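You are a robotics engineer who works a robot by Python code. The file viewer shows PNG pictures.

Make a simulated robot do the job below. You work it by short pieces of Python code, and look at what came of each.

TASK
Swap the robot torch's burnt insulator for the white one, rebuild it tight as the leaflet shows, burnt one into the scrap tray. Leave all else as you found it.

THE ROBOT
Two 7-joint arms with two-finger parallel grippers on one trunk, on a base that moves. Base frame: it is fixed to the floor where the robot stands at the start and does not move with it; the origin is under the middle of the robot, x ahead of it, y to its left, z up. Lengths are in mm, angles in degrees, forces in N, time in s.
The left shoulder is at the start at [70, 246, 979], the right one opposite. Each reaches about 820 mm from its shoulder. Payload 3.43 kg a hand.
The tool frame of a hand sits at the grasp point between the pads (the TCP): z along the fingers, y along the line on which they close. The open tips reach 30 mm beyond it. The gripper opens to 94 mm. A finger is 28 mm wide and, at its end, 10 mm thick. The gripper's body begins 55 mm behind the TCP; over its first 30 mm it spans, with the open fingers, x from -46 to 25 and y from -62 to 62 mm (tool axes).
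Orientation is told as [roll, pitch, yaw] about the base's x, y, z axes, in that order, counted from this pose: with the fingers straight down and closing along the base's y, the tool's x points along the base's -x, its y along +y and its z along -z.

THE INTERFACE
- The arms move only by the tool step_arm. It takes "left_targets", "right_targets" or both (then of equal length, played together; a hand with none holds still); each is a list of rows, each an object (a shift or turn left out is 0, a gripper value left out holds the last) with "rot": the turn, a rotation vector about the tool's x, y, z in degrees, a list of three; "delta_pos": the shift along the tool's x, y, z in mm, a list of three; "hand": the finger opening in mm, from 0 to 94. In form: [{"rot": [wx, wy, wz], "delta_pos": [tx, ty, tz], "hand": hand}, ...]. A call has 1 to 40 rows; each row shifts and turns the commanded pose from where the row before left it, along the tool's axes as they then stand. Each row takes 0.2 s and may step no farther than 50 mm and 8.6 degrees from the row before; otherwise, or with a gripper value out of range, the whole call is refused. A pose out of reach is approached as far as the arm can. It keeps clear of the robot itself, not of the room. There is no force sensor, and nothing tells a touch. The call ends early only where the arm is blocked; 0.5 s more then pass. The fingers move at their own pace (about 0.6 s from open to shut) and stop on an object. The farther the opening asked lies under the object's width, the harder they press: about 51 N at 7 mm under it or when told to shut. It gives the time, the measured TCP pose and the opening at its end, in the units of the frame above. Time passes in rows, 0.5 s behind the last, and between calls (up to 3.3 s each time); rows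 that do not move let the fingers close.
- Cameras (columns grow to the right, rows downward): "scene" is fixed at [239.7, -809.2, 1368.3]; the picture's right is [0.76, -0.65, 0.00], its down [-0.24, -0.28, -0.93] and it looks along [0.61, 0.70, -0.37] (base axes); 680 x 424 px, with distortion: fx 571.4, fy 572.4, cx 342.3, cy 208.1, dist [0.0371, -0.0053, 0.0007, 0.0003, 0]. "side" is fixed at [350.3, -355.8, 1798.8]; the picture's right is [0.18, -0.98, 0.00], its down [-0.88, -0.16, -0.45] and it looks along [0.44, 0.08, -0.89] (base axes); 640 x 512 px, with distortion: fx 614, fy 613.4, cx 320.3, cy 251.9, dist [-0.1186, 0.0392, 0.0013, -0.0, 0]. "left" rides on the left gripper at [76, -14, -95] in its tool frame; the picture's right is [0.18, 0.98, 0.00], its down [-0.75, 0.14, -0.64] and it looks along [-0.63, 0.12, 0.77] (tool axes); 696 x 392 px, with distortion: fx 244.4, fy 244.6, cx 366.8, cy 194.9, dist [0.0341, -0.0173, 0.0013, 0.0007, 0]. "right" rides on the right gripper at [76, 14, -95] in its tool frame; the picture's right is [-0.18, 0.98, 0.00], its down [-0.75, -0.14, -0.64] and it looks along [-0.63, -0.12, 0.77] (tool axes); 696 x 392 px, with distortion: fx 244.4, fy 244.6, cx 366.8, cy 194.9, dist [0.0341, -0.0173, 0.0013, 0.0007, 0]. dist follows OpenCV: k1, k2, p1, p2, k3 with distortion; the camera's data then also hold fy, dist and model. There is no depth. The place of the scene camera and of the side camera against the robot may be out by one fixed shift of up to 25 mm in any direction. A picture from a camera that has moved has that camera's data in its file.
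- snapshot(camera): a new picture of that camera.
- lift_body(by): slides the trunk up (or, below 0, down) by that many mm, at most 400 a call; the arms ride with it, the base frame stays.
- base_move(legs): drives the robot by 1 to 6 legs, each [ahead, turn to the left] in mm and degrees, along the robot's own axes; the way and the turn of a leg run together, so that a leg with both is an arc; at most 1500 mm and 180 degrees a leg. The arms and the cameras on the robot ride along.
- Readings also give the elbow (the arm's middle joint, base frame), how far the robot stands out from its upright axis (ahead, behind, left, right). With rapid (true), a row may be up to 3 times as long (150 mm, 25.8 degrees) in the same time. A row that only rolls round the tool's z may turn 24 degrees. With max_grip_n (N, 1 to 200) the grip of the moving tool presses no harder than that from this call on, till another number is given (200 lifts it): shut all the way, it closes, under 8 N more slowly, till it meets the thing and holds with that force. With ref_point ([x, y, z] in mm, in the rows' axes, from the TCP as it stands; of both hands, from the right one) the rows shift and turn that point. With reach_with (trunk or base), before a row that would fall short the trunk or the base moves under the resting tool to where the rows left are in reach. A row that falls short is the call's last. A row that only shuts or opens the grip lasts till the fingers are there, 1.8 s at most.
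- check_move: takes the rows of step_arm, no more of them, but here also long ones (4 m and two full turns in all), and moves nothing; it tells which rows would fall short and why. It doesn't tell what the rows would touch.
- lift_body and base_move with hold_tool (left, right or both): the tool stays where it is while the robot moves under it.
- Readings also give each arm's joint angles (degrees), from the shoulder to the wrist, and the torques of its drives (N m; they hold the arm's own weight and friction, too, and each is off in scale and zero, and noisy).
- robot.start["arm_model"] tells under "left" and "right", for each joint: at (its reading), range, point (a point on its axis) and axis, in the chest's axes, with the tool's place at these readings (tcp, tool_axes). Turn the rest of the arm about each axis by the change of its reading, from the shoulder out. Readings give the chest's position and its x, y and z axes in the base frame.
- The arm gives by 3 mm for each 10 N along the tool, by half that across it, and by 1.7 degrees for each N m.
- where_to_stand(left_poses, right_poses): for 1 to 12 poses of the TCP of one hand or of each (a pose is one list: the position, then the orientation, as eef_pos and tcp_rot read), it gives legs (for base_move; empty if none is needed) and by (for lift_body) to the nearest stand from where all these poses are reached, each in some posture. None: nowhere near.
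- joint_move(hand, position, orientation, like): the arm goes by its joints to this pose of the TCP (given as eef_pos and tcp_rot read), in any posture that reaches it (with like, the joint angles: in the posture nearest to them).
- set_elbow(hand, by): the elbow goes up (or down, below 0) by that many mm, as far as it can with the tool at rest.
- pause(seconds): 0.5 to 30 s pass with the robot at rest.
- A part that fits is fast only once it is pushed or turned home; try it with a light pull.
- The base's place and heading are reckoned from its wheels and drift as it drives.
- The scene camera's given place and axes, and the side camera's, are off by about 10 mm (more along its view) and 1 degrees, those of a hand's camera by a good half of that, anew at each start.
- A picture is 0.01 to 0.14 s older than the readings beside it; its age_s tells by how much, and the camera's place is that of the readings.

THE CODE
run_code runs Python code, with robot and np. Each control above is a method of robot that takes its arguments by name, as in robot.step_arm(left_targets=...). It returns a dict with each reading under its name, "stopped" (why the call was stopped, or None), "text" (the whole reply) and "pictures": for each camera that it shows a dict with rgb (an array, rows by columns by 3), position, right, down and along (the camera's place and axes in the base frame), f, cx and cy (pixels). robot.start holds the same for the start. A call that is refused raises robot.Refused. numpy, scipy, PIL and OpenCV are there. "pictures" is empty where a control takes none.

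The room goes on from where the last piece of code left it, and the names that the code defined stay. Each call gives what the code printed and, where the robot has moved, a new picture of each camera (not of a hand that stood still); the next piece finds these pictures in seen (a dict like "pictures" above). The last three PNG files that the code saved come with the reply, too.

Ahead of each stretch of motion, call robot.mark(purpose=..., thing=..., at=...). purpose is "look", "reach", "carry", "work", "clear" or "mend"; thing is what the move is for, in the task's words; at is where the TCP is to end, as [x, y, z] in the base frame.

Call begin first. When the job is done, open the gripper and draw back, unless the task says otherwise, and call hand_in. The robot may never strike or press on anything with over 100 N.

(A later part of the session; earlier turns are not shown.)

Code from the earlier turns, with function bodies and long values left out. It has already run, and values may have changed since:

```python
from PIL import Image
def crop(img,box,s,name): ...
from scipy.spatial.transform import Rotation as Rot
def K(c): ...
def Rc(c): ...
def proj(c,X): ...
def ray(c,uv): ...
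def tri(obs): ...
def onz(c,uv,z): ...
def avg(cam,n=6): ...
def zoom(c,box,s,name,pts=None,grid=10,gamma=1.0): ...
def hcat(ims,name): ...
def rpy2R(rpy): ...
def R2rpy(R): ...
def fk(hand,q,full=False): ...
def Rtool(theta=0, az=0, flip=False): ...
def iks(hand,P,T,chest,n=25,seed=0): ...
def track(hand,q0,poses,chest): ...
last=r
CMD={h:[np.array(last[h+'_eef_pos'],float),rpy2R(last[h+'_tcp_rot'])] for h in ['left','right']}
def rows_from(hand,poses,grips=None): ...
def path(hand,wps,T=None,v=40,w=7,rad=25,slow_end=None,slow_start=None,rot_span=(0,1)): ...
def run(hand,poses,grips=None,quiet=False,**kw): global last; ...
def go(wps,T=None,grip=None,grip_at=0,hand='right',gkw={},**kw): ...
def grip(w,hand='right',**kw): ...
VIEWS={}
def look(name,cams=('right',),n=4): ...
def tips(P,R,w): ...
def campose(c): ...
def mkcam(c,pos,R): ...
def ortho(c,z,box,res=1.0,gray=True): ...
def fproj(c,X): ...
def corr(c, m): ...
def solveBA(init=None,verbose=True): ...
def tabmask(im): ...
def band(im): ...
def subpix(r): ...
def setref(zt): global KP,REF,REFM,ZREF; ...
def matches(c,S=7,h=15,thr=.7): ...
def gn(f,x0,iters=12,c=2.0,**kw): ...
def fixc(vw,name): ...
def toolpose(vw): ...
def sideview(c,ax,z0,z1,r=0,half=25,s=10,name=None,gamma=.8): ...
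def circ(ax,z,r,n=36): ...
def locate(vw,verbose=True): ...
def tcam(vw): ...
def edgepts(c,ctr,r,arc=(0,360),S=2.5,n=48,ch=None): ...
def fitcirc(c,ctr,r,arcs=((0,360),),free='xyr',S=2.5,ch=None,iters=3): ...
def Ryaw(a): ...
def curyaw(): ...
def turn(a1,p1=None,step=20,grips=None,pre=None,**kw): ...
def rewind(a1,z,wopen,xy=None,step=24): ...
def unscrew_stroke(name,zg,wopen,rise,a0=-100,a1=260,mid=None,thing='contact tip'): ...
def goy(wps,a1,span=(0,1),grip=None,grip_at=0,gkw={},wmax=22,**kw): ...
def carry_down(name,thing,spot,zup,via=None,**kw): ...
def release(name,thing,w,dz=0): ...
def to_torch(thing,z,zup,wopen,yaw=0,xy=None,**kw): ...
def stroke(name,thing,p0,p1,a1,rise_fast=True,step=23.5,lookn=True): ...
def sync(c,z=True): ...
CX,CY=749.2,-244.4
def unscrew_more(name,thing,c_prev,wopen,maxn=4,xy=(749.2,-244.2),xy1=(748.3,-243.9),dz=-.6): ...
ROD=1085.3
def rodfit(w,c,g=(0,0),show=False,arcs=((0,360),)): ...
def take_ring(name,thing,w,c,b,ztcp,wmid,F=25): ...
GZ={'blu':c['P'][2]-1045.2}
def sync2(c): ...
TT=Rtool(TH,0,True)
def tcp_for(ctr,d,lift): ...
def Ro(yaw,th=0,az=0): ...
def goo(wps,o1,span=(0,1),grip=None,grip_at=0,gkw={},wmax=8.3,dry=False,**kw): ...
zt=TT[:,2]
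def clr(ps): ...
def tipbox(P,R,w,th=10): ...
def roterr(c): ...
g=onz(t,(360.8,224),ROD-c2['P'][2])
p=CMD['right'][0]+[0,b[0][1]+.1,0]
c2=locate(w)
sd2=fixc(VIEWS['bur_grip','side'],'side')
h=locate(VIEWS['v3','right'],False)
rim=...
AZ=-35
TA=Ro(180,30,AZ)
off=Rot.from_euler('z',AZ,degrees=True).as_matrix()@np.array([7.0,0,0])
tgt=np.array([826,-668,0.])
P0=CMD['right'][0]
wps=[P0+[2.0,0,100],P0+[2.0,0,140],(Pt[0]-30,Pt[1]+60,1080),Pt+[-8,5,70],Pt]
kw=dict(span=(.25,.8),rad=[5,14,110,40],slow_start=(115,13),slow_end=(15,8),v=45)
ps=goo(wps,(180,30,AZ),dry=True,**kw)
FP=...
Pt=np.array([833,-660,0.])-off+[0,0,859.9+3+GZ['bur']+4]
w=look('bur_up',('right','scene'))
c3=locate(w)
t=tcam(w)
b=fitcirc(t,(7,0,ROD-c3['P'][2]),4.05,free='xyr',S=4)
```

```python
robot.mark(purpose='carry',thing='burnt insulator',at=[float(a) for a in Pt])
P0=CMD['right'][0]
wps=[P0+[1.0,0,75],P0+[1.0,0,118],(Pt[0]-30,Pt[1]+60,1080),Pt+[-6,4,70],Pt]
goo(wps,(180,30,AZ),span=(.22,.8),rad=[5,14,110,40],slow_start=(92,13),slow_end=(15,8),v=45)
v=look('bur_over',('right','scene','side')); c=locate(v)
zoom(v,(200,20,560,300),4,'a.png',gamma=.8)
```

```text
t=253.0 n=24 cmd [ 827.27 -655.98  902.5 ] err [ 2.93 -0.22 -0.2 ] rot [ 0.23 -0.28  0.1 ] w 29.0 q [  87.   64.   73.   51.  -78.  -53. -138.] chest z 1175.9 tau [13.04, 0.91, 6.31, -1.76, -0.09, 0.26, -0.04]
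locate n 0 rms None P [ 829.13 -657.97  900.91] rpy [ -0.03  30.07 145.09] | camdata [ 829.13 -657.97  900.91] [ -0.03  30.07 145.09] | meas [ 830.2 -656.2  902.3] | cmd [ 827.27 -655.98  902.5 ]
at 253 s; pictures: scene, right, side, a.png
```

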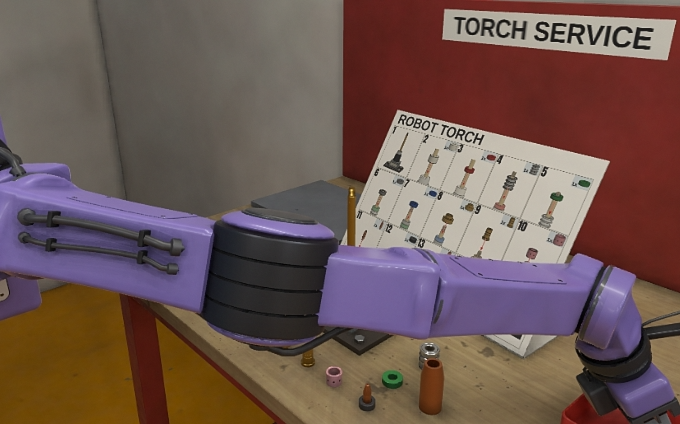

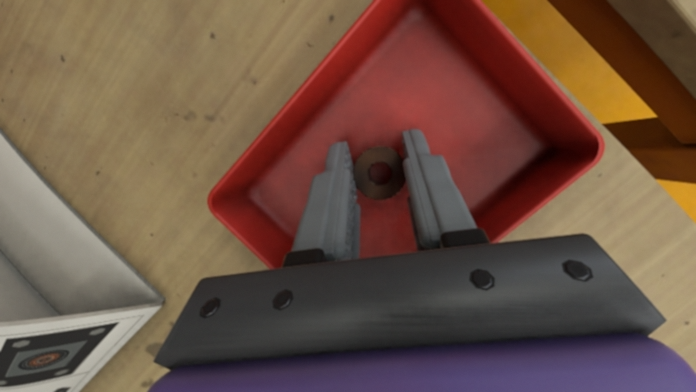

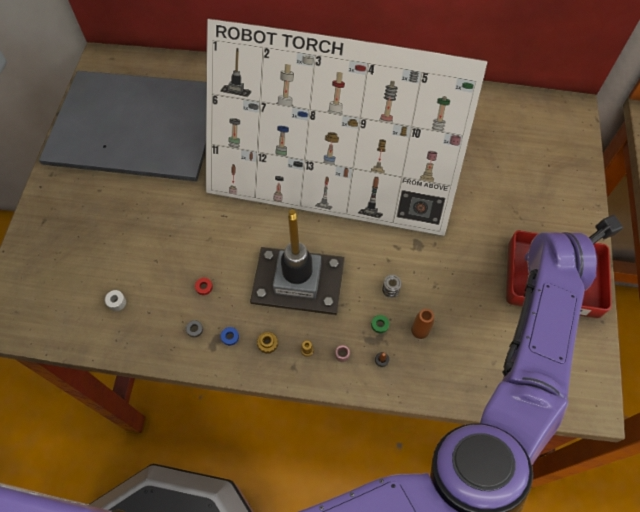

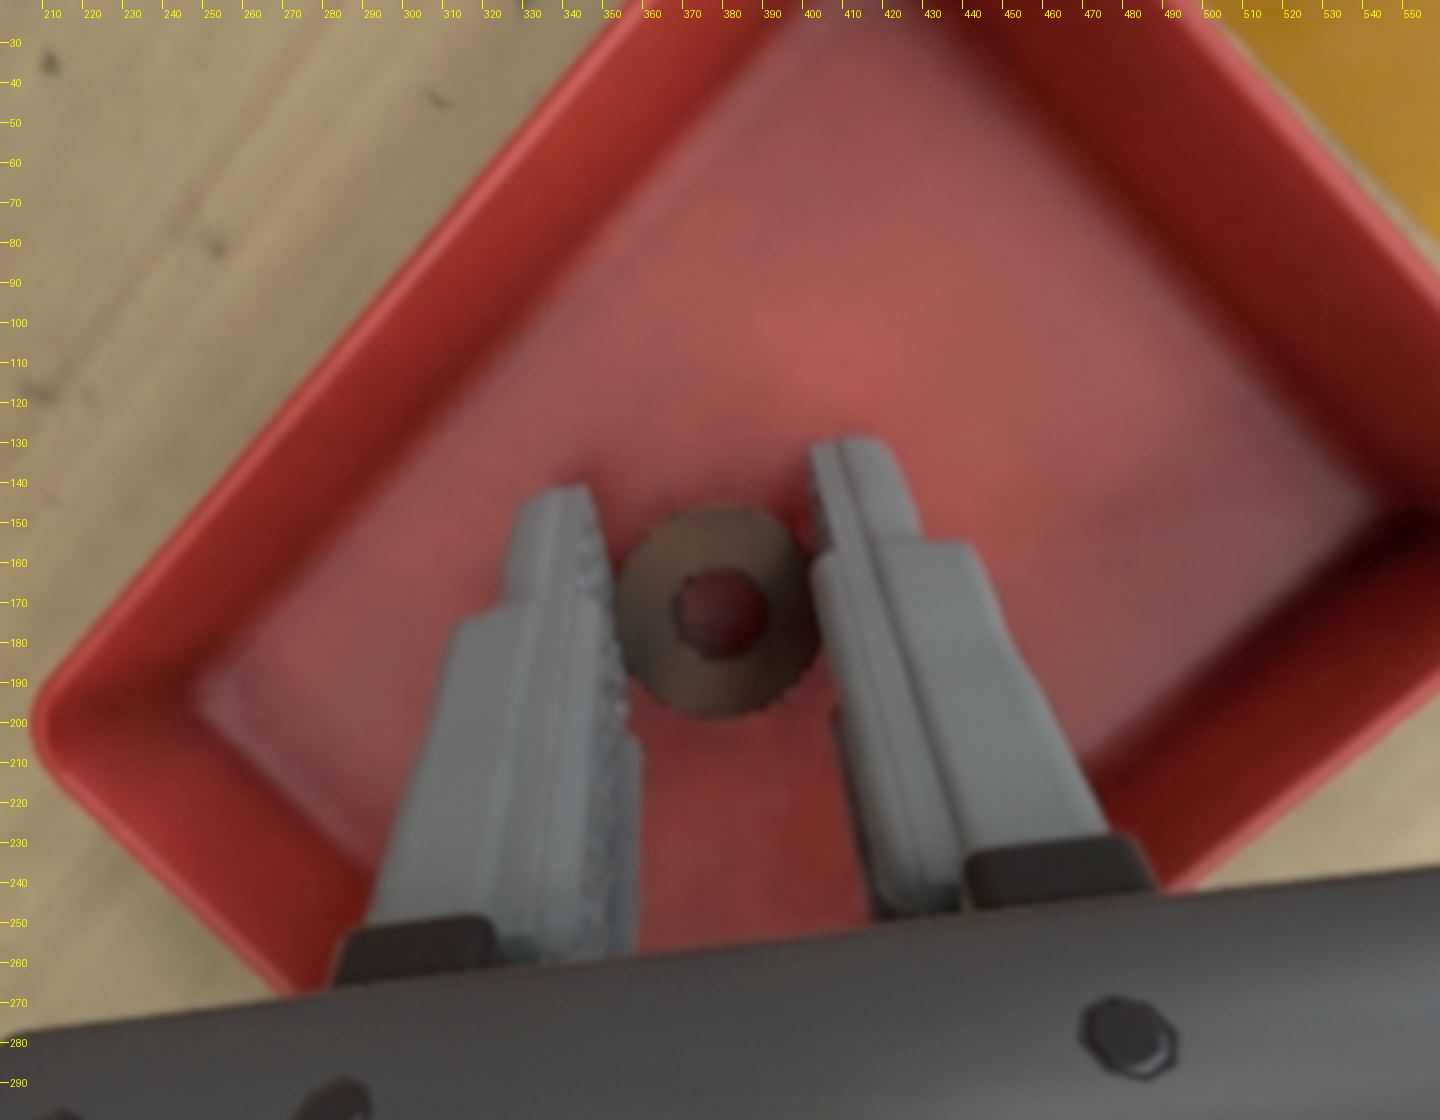

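```python
go([CMD['right'][0]-[0,0,3.3]],v=3)
c=release('bur','burnt insulator',41,0)
Gw=tcp_for((656.7,37.8,859.9),5,2.7)
robot.mark(purpose='reach',thing='white insulator',at=[float(a) for a in Gw])
P0=CMD['right'][0]
wps=[P0+[-6,4,110],(650,-400,1030),(640,-100,1020),Gw+[-4,0,95],Gw+[0,0,26]]
kw=dict(span=(.1,.6),rad=[50,110,80,45],slow_start=(30,14),slow_end=(15,12),v=46)
ps=goo(wps,(180,30,0),dry=True,**kw); print(len(ps),clr(ps).min()); chk=robot.check_move(right_targets=rows_from('right',ps))['text']; print(chk)
assert chk.startswith('every') and clr(ps).min()>35
goo(wps,(180,30,0),grip=46,grip_at=.5,**kw)
v=look('whi_pre',('right','scene','side')); c1=locate(v); t=tcam(v); print(roterr(c1))
b=fitcirc(t,(656.7-c1['P'][0],37.8-c1['P'][1],877.7-c1['P'][2]),14.5,free='xyr',S=3); print(b[:2])
hcat([zoom(c,(300,100,460,260),4,None,gamma=.7),zoom(v,(320,100,440,220),6,None,b[2],gamma=.7),zoom(VIEWS['whi_pre','side'],(495,220,625,330),4,None)],'a.png')
```

```text
t=253.8 n=2 cmd [ 827.27 -655.98  899.2 ] err [ 2.43 -0.92  1.1 ] rot [ 0.08 -0.18  0.1 ] w 29.0 q [  86.   64.   72.   51.  -78.  -53. -138.] chest z 1176.0 tau [11.79, 1.55, 5.15, -0.87, -0.02, 0.05, 0.04]
t=254.5 n=2 cmd [ 827.27 -655.98  899.2 ] err [ 2.13  0.38 -1.5 ] rot [ 0.03 -0.26  0.1 ] w 40.9 q [  86.   64.   72.   51.  -78.  -52. -138.] chest z 1175.9 tau [12.86, 0.82, 6.13, -1.79, -0.14, 0.26, -0.03]
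locate n 0 rms None P [ 828.77 -656.98  898.27] rpy [  0.02  30.18 145.1 ] | camdata [ 828.77 -656.98  898.27] [  0.02  30.18 145.1 ] | meas [ 829.4 -655.6  897.7] | cmd [ 827.27 -655.98  899.2 ]
24 76.0
every row is in reach
t=259.9 n=24 cmd [648.82  37.8  921.58] err [1.48 0.5  0.62] rot [-0.  -0.2 -0. ] w 45.8 q [ 92.  13.  74. 113. -94. -98. -43.] chest z 1176.6 tau [12.14, 0.89, 7.78, 0.44, -0.53, -0.39, -0.04]
locate n 6 rms 0.32 P [648.12  38.98 921.86] rpy [  0.07  30.24 179.92] | camdata [650.24  38.46 922.02] [   0.26   30.16 -179.99] | meas [650.3  38.3 922.2] | cmd [648.82  37.8  921.58]
[-0.06 -0.24 -0.11]
(array([  9.03,  -1.33, -44.16,  14.89]), 0.12074723723922887)
at 260 s; pictures: scene, right, side, a.png
```

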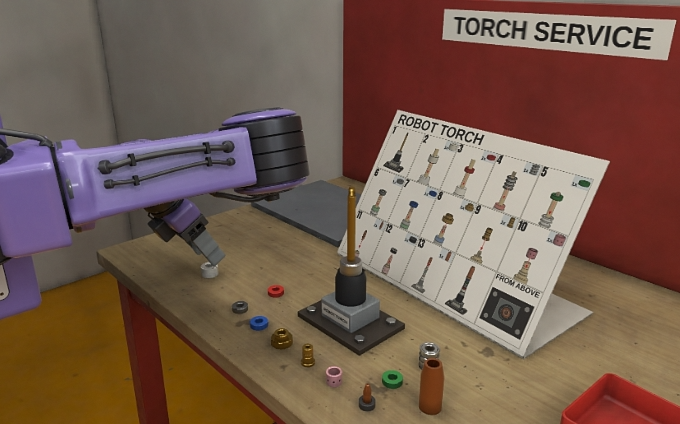

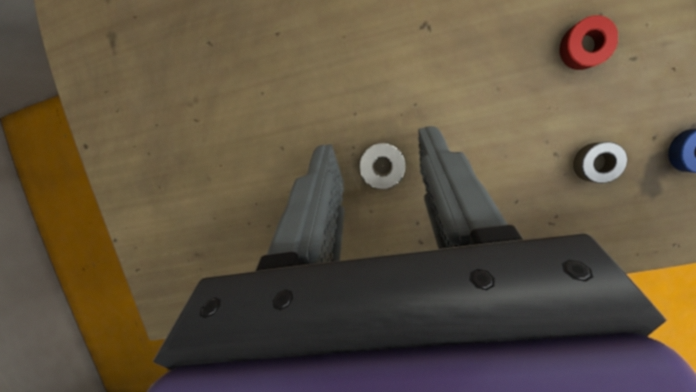

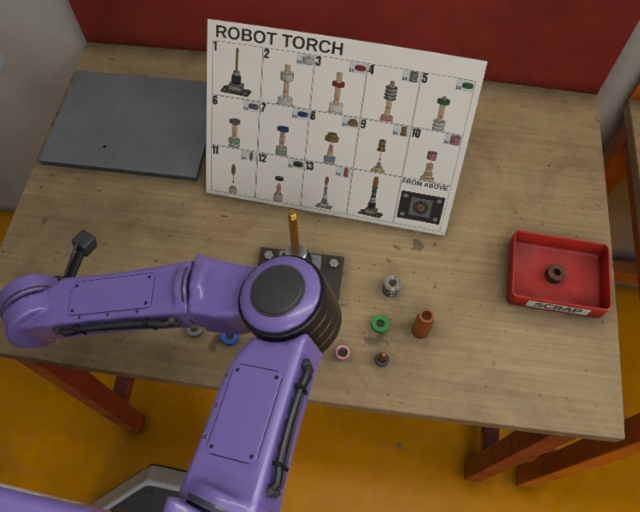

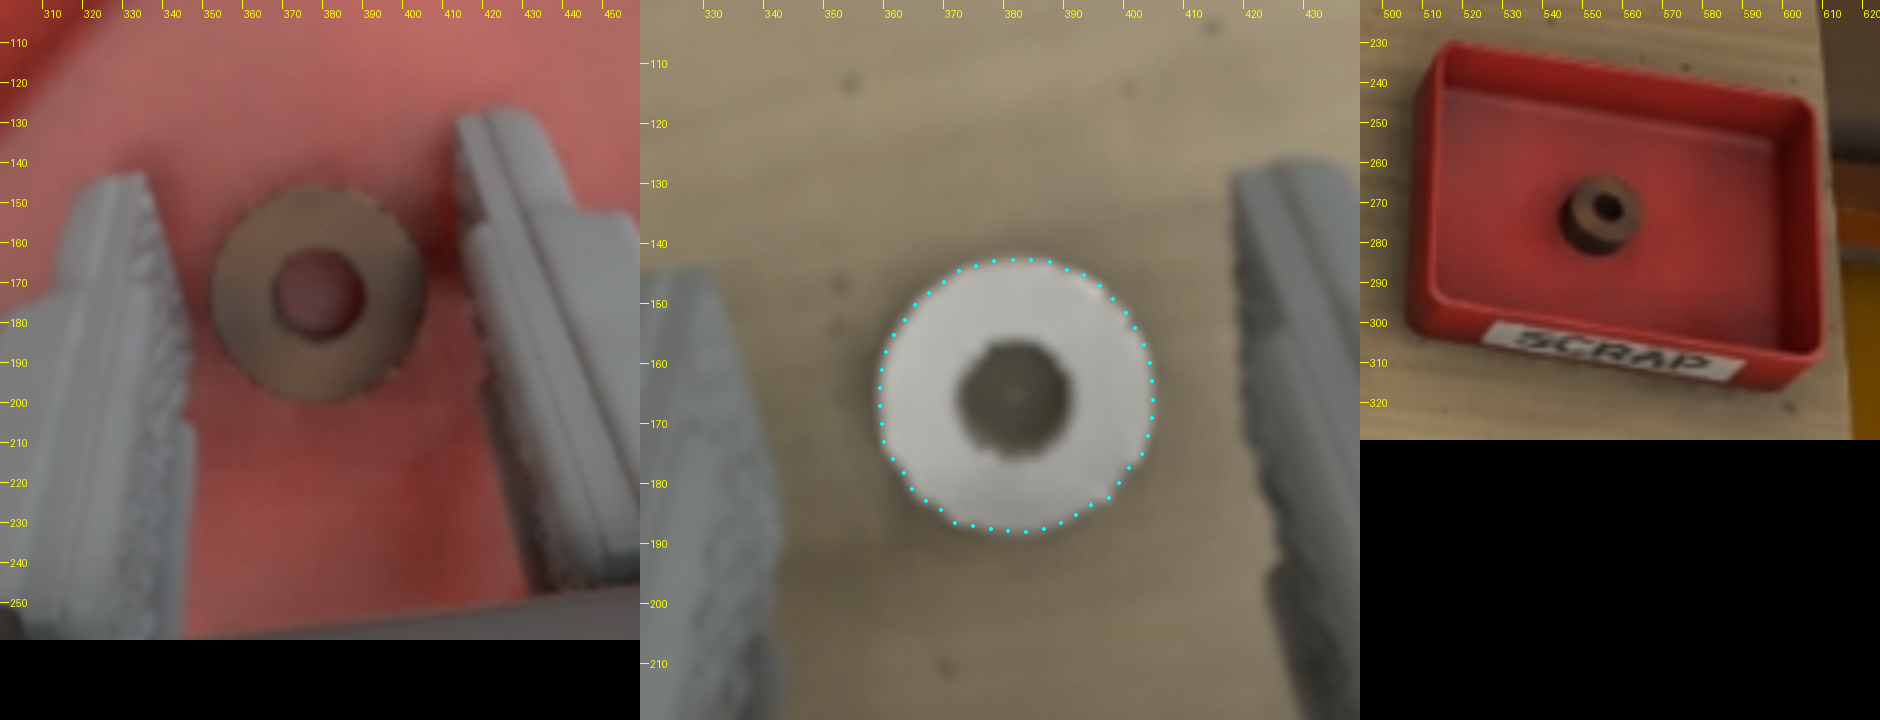

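```python
sync(c1)
p=CMD['right'][0]+[1.1,-1.2,0]; p[2]=895.7
ps=path('right',[p],v=10); run('right',ps+[ps[-1]],[38]+[None]*(len(ps)-1)+[0],max_grip_n=25)
v=look('whi_grip'); c1=locate(v); t=tcam(v)
GZ['whi']=c1['P'][2]-859.9
b=fitcirc(t,(7.5,0,18-GZ['whi']),6.3,free='xyr',S=2); print(b[:2],GZ['whi'],last['right_grip_width'])
assert 27<last['right_grip_width']<31
IH=b[0][:2].copy()
AXT=np.array([748.7,-245.05])
tgt=np.array([AXT[0]-IH[0],AXT[1]-IH[1],ROD+6+GZ['whi']])
robot.mark(purpose='carry',thing='white insulator',at=[float(tgt[0]),float(tgt[1]),970+GZ['whi']])
P0=CMD['right'][0]
go([P0+[0,0,200],tgt+[-10,60,32],tgt+[0,0,26],tgt],rad=[110,40,18],slow_start=(10,12),slow_end=(14,8),v=45)
w=look('whi_over',('right','scene')); c2=locate(w); t=tcam(w); print(roterr(c2))
b=fitcirc(t,(IH[0],IH[1],18-GZ['whi']),6.3,free='xyr',S=2); print('hole',b[:2])
hcat([zoom(v,(340,130,420,210),8,None,gamma=.7),zoom(w,(350,145,410,205),12,None,gamma=.9),zoom(VIEWS['whi_over','scene'],(320,150,385,230),9,None,gamma=.7)],'a.png')
```

```text
sync [-0.7   1.18  0.28]
t=261.5 n=4 cmd [649.22  37.78 895.7 ] err [ 1.58 -1.28  1.2 ] rot [ 0.   0.1 -0.1] w 28.6 q [ 90.  12.  71. 111. -98. -95. -44.] chest z 1176.6 tau [12.1, 0.69, 8.25, 0.63, -0.39, -0.39, -0.04]
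locate n 5 rms 0.27 P [649.11  38.41 895.69] rpy [   0.42   30.3  -179.83] | camdata [650.72  36.44 897.5 ] [  0.1   30.01 179.97] | meas [650.8  36.5 896.9] | cmd [649.22  37.78 895.7 ]
(array([  7.82,  -0.31, -17.79,   6.49]), 0.15875878429373014) 35.789432029085674 28.6
t=265.4 n=16 cmd [ 740.88 -244.74 1127.09] err [4.22 0.44 1.21] rot [0.26 0.1  0.05] w 28.3 q [ 102.   65.   96.  118.  -69. -102.  -94.] chest z 1177.5 tau [10.8, -0.64, 8.19, -1.04, -0.47, -0.07, 0.0]
locate n 49 rms 0.11 P [ 741.55 -245.61 1127.01] rpy [  0.01  29.97 179.92] | camdata [ 743.4  -247.89 1128.46] [  0.02  29.9  179.86] | meas [ 745.1 -244.3 1128.3] | cmd [ 740.88 -244.74 1127.09]
[-0.01  0.03 -0.09]
hole (array([  7.91,   0.11, -17.79,   6.38]), 0.2033267662747944)
at 265 s; pictures: scene, right, side, a.png
```

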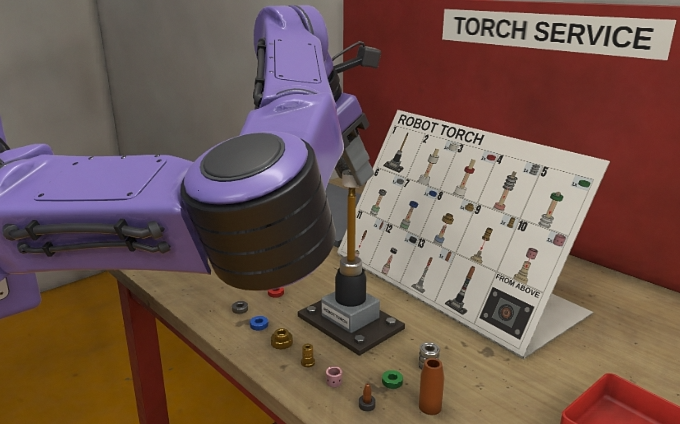

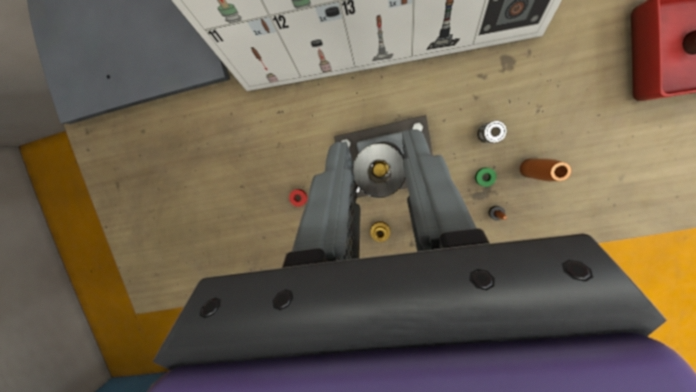

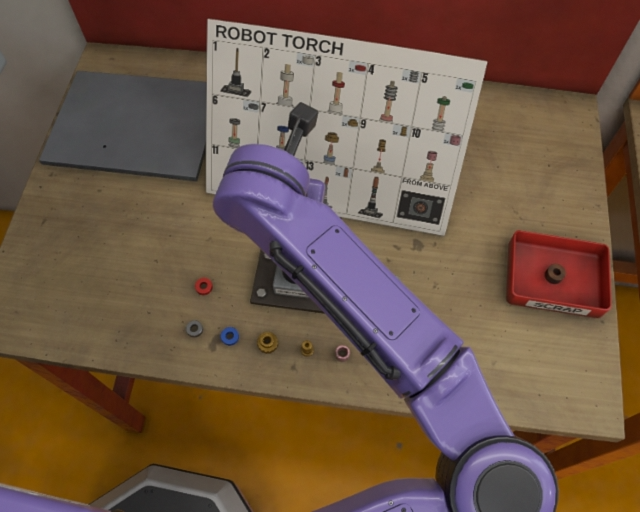

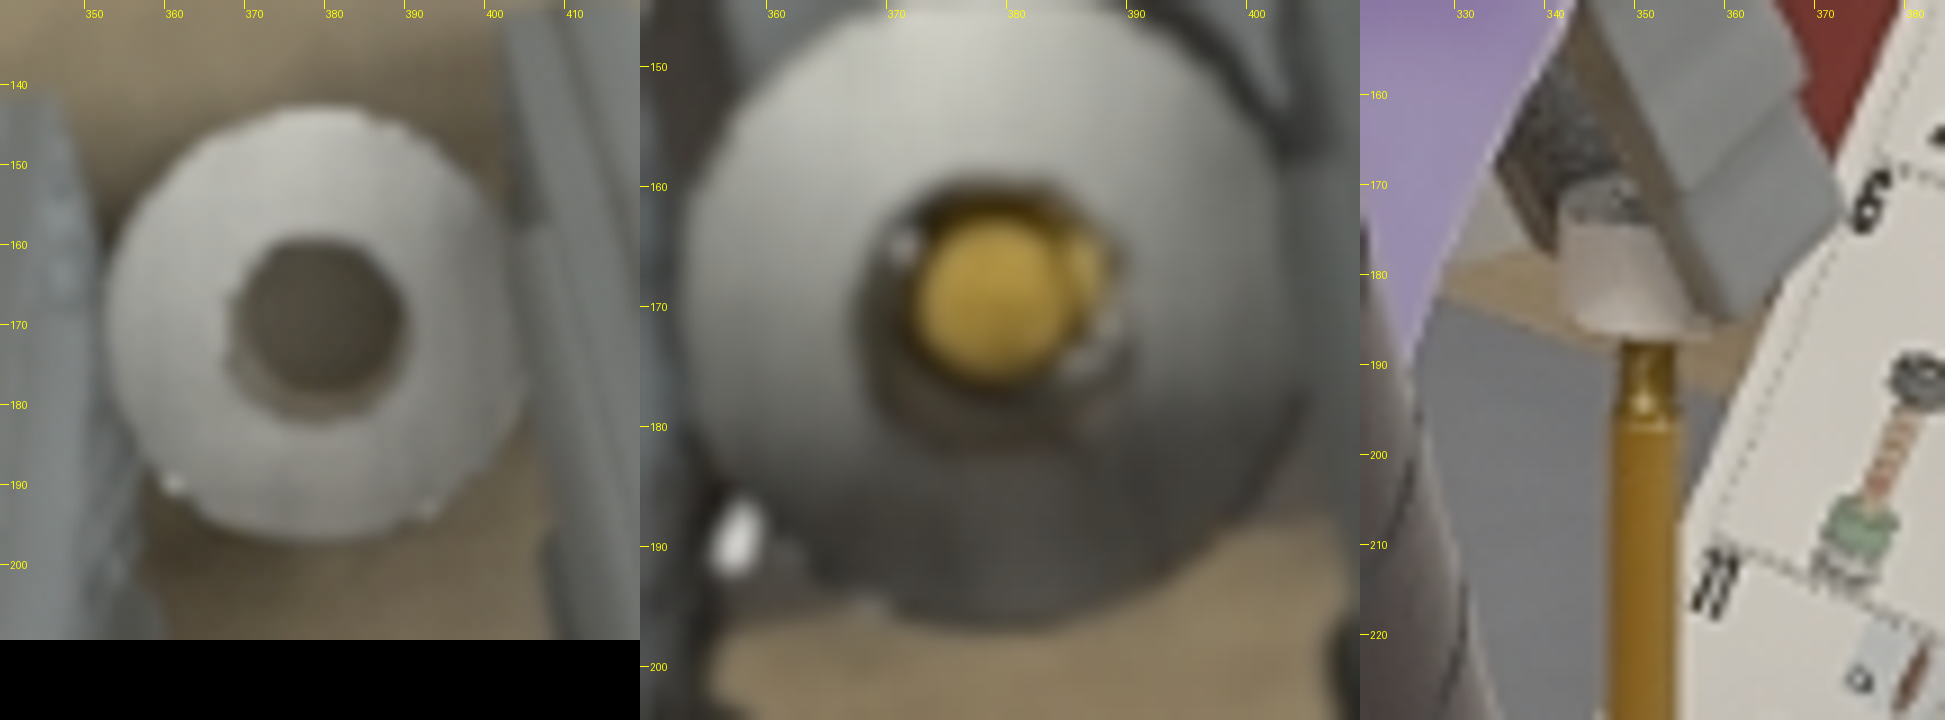

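```python
def rodT(w,c,guess=None,S=2):
    t=tcam(w); z=ROD-c['P'][2]; g=np.array([AXT[0]-c['P'][0],AXT[1]-c['P'][1],z]) if guess is None else onz(t,guess,z)
    return fitcirc(t,g,4.05,free='xy',S=S,ch=[-1,-1,1])
b=rodT(w,c2,(379.1,169.3)); print('rod',b[:2],'hole',IH)
IH=np.array([7.85,-.1]); d=b[0][:2]-IH; print(d)
P0=CMD['right'][0]
go([P0+[d[0],d[1],-4],P0+[d[0]-.3,d[1],-30]],v=7,rad=2)
w=look('whi_on',('right','scene')); c2=locate(w); b=rodT(w,c2,S=3); print('rod',b[:2],'hole',IH)
hcat([zoom(w,(340,135,420,215),10,None,b[2],gamma=.9),zoom(VIEWS['whi_on','scene'],(320,160,385,240),10,None,gamma=.7)],'a.png')
```

```text
rod (array([  7.22,   0.86, -41.71,   4.05]), 0.06471517653020609) hole [ 7.82 -0.31]
[-0.63  0.96]
t=267.1 n=5 cmd [ 739.94 -243.78 1097.09] err [ 2.36 -2.02  0.11] rot [0.26 0.1  0.05] w 28.3 q [100.  66.  94. 120. -74. -98. -95.] chest z 1177.5 tau [10.79, -0.28, 8.26, -0.79, -0.44, -0.1, -0.01]
locate n 44 rms 0.12 P [ 740.87 -244.75 1096.87] rpy [ -0.02  29.97 179.9 ] | camdata [ 741.54 -245.13 1097.27] [ -0.03  29.88 179.94] | meas [ 742.3 -245.8 1097.2] | cmd [ 739.94 -243.78 1097.09]
rod (array([  7.89,  -0.25, -11.57,   4.05]), 0.1595420081152419) hole [ 7.85 -0.1 ]
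at 267 s; pictures: scene, right, side, a.png
```

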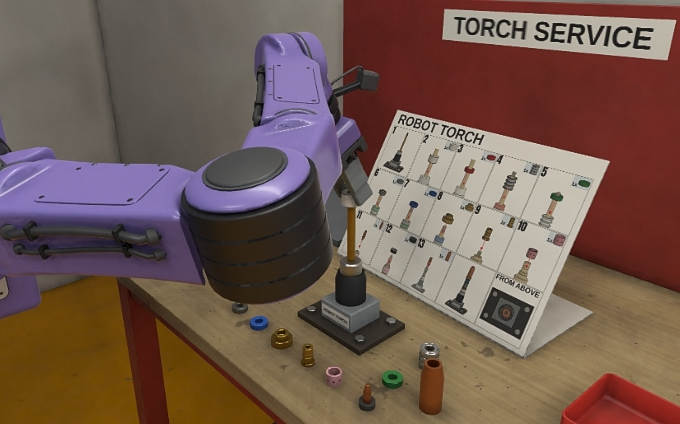

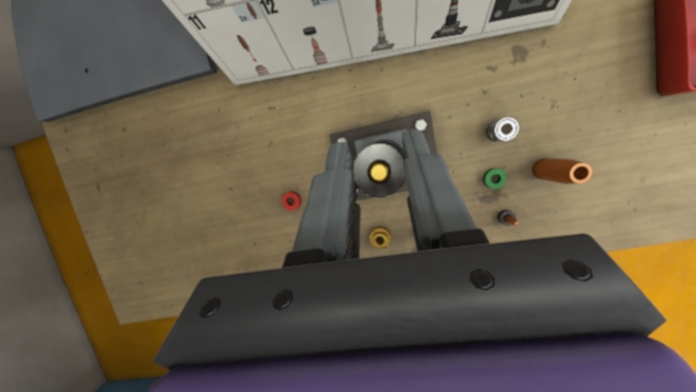

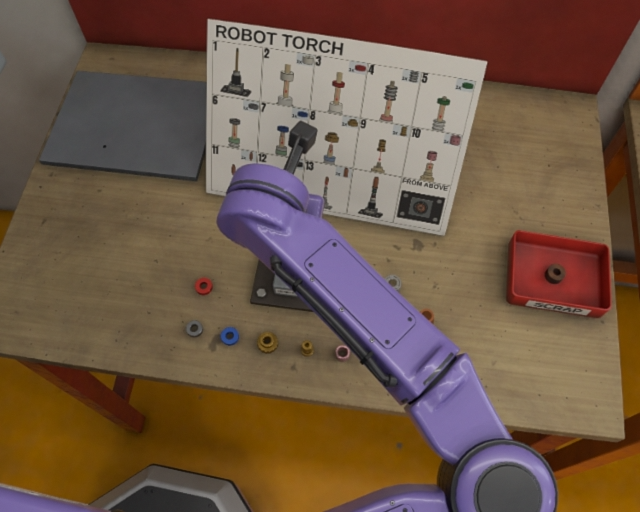

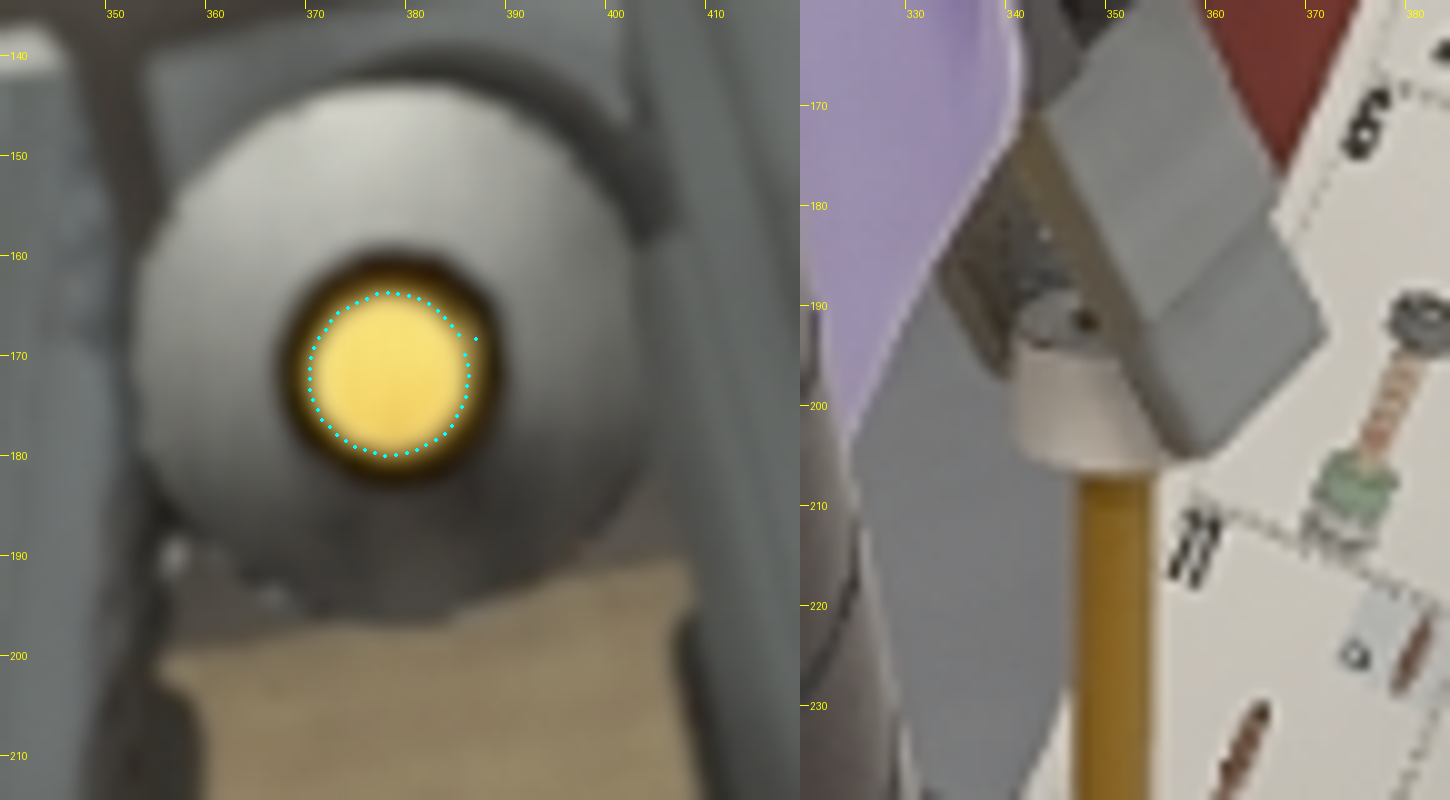

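```python
P0=CMD['right'][0]
go([(P0[0]-.4,P0[1]-.2,1004.6)],v=14,slow_end=(8,5))
w=look('whi_seat',('right','scene')); c2=locate(w); b=rodT(w,c2,S=6); print('rod',b[:2],'hole',IH)
hcat([zoom(w,(310,120,440,260),6,None,b[2],gamma=.9),zoom(VIEWS['whi_seat','scene'],(320,215,385,285),12,None,gamma=.7)],'a.png')
```

```text
t=269.3 n=9 cmd [ 739.54 -243.98 1004.6 ] err [ 3.06 -1.62  2.  ] rot [ 0.26 -0.1   0.05] w 28.3 q [ 91.  67.  88. 123. -90. -86. -95.] chest z 1176.1 tau [9.27, 0.68, 6.94, 0.76, -0.12, -0.03, 0.01]
locate n 38 rms 0.16 P [ 740.64 -244.98 1005.75] rpy [ -0.02  30.08 179.9 ] | camdata [ 741.77 -246.74 1006.2 ] [  0.09  30.04 179.99] | meas [ 742.6 -245.6 1006.6] | cmd [ 739.54 -243.98 1004.6 ]
rod (array([ 7.83,  0.04, 79.55,  4.05]), 0.01757540575386063) hole [ 7.85 -0.1 ]
at 269 s; pictures: scene, right, side, a.png
```

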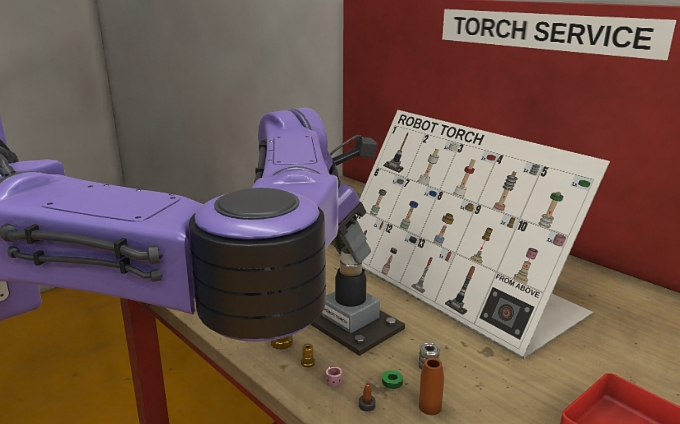

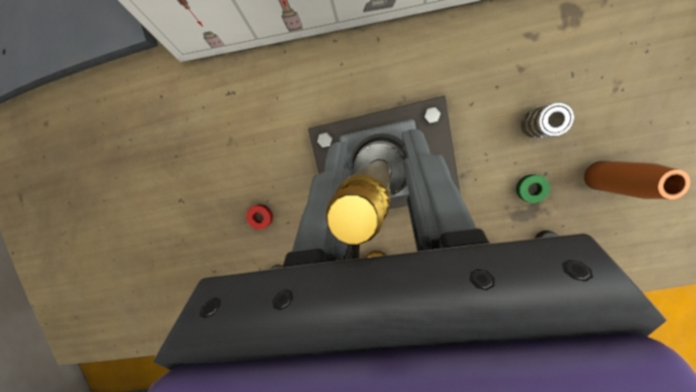

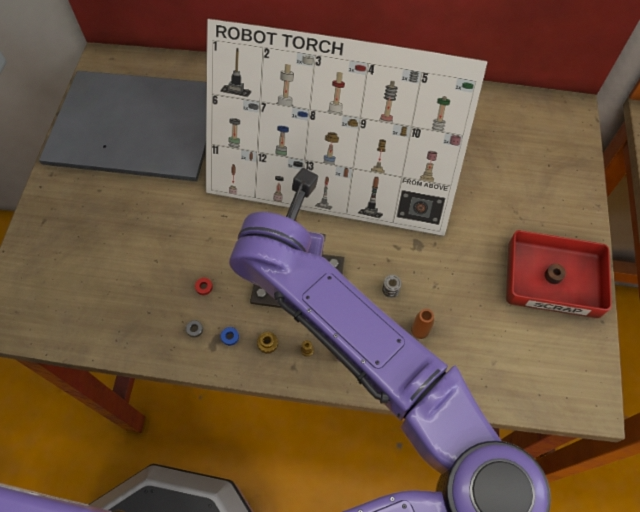

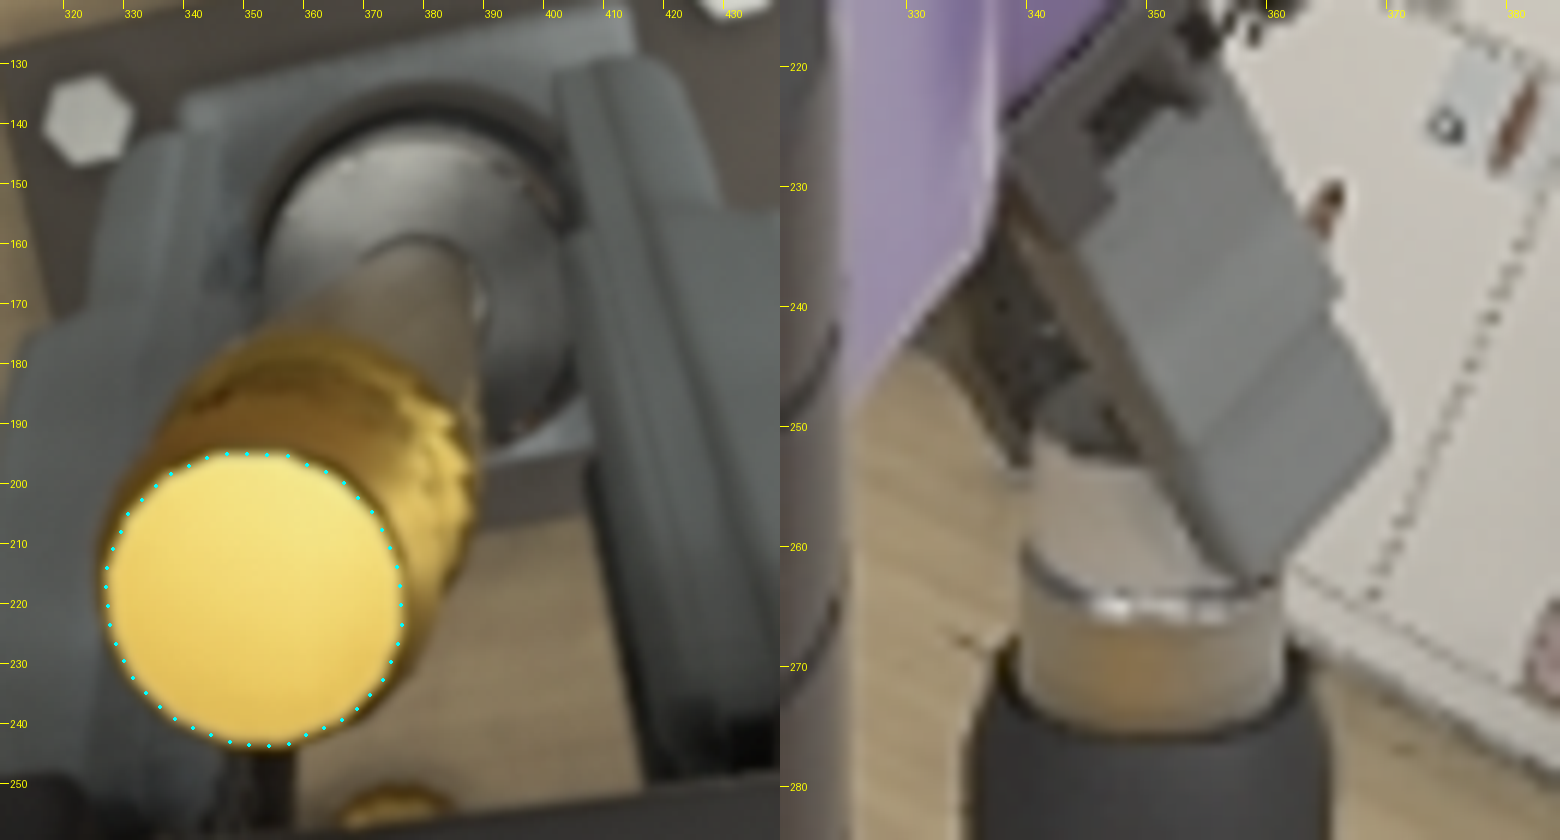

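```python
c=release('whi','white insulator',42,.8); sync(c)
Gr=np.array([703.2,-96.3,893.0])
robot.mark(purpose='reach',thing='red ring',at=[float(a) for a in Gr])
P0=CMD['right'][0]
wps=[P0-75*zt,P0-95*zt+[0,60,-5],Gr+[-6,0,110],Gr+[0,0,16]]
kw=dict(rad=[18,30,60],slow_start=(25,14),slow_end=(12,11),v=45)
ps=path('right',wps,**kw); print(clr(ps))
go(wps,**kw)
v=look('red_pre2',('right','scene')); c1=locate(v); t=tcam(v); print(roterr(c1))
b=fitcirc(t,(709.9-c1['P'][0],-96.4-c1['P'][1],868.9-c1['P'][2]),13.7,free='xyr',S=3); print(b[:2])
hcat([zoom(v,(320,100,440,220),6,None,b[2],gamma=.7),sideview(fixc(VIEWS['red_pre2','scene'],'scene'),np.array([CX,CY]),950,1010,14,s=12)],'a.png')
```

```text
t=270.2 n=2 cmd [ 739.54 -243.98 1005.4 ] err [ 2.96 -0.42  0.3 ] rot [ 0.26 -0.1   0.05] w 41.3 q [ 91.  67.  88. 123. -91. -86. -95.] chest z 1176.0 tau [11.38, 0.58, 8.52, 0.01, -0.33, -0.17, -0.06]
locate n 36 rms 0.12 P [ 739.87 -244.31 1004.52] rpy [  0.02  30.15 179.93] | camdata [ 741.73 -245.92 1005.48] [   0.18   30.02 -179.91] | meas [ 742.5 -244.4 1005.7] | cmd [ 739.54 -243.98 1005.4 ]
sync [ 0.33 -0.32 -0.88]
[ 20.  27.  31.  32.  31.  60.  80.  95. 102. 101. 101. 101.]
t=273.1 n=12 cmd [703.2 -96.3 909. ] err [ 2.1 -1.7  2. ] rot [ 0.26 -0.1   0.05] w 41.3 q [  82.   42.   81.  120. -106.  -92.  -66.] chest z 1176.8 tau [11.98, 0.9, 8.15, 1.69, -0.54, -0.24, -0.04]
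locate n 13 rms 0.18 P [703.39 -97.04 910.6 ] rpy [ -0.01  30.16 179.89] | camdata [704.96 -98.57 911.22] [  0.05  29.99 179.98] | meas [705.3 -98.  911. ] | cmd [703.2 -96.3 909. ]
[ 0.01 -0.16 -0.11]
(array([  6.73,   0.96, -41.7 ,  13.63]), 0.13986247010798092)
at 273 s; pictures: scene, right, side, a.png
```

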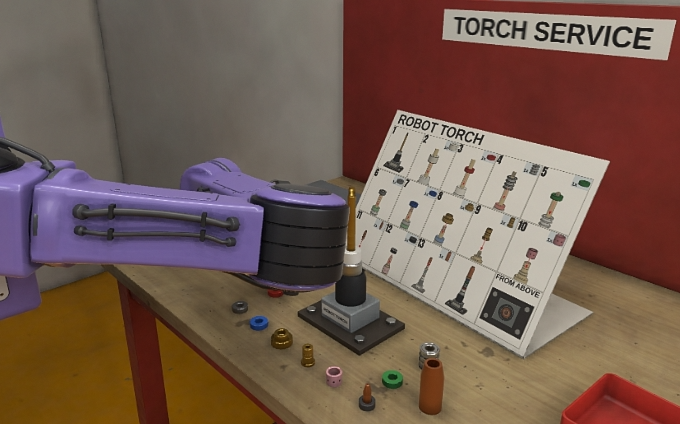

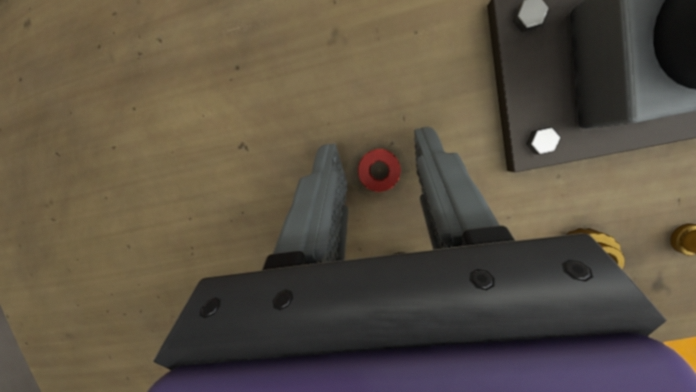

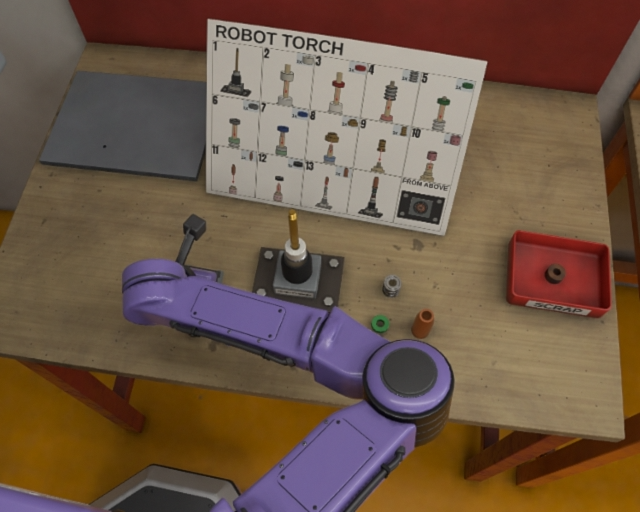

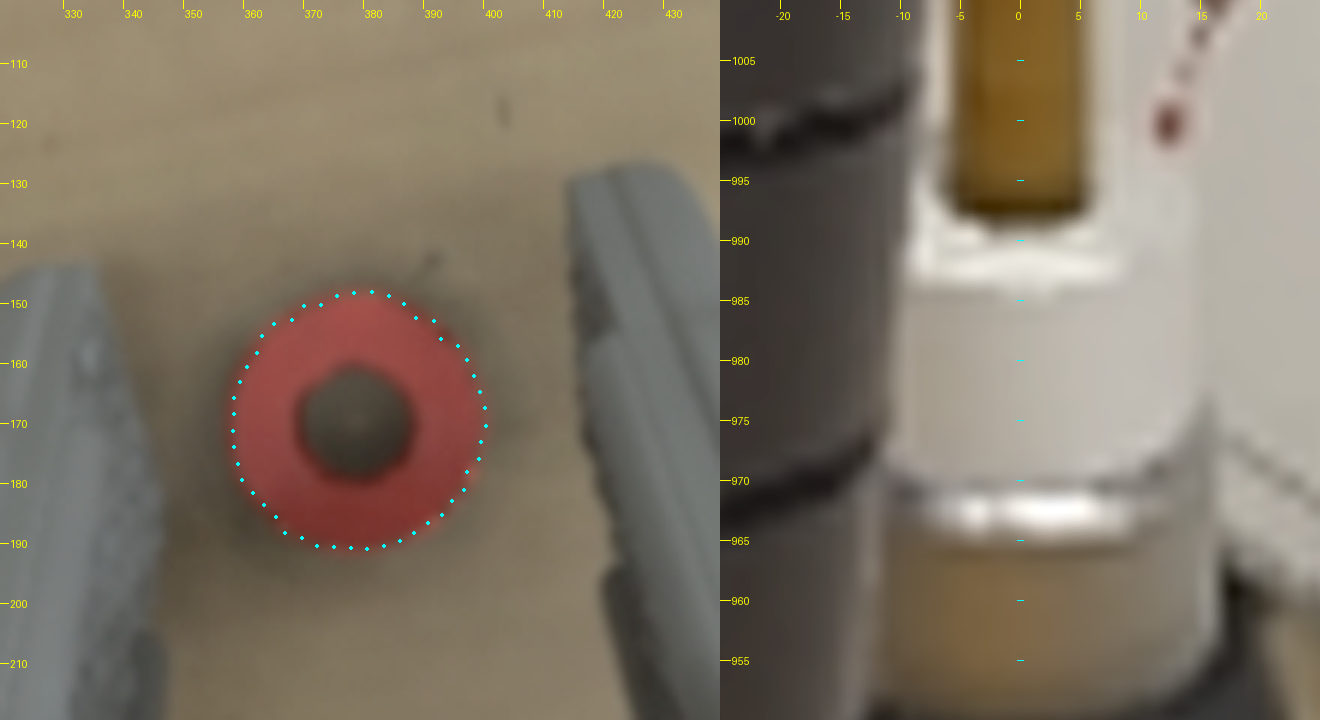

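```python
import inspect
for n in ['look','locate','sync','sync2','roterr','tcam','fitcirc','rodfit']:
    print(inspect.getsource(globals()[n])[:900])
Image.fromarray(VIEWS['red_pre2','right']['rgb']).resize((1392,784),Image.BICUBIC).save('a.png')
Image.fromarray(VIEWS['whi_rel','right']['rgb']).resize((1392,784),Image.BICUBIC).save('b.png')
Image.fromarray(VIEWS['red_over','right']['rgb']).resize((1392,784),Image.BICUBIC).save('c.png')
```

```text
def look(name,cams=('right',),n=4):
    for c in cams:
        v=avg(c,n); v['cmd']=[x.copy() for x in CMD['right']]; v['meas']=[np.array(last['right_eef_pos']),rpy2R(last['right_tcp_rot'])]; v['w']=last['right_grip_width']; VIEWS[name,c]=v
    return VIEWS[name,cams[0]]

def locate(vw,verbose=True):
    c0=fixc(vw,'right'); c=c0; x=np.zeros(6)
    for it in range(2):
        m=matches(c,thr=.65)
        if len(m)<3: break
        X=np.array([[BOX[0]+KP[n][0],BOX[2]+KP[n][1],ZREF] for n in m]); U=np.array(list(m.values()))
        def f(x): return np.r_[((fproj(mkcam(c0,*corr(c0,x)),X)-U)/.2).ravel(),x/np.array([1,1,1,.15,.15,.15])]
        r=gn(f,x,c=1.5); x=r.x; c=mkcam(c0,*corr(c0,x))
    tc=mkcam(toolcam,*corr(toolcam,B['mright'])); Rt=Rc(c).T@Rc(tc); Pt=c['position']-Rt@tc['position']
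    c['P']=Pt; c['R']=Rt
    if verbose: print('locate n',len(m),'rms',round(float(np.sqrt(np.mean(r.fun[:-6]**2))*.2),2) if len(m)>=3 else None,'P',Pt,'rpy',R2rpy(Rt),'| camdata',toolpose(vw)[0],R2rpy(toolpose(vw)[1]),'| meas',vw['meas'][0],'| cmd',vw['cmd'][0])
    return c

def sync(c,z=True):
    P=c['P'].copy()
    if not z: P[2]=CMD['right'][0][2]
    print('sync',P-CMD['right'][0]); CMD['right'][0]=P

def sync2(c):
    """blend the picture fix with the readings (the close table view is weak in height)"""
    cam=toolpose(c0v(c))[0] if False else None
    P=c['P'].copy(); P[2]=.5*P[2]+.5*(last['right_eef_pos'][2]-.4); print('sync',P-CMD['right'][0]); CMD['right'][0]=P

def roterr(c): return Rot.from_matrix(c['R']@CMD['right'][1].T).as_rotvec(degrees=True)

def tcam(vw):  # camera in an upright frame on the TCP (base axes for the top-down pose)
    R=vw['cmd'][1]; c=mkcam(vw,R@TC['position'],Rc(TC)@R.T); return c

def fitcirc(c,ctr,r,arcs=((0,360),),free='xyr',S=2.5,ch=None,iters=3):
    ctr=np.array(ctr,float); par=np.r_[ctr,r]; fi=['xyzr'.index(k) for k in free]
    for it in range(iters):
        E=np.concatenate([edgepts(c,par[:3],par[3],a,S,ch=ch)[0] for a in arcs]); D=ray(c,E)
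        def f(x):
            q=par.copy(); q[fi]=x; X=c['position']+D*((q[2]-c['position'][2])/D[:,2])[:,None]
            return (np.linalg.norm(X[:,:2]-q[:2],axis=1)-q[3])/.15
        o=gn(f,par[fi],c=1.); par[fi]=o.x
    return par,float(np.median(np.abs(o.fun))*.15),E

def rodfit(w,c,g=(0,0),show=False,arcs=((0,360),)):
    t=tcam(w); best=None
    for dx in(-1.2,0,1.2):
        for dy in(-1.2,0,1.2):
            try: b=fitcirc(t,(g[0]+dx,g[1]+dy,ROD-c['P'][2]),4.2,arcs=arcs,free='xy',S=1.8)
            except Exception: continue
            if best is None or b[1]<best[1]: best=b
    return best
at 273 s; pictures: a.png, b.png, c.png
```

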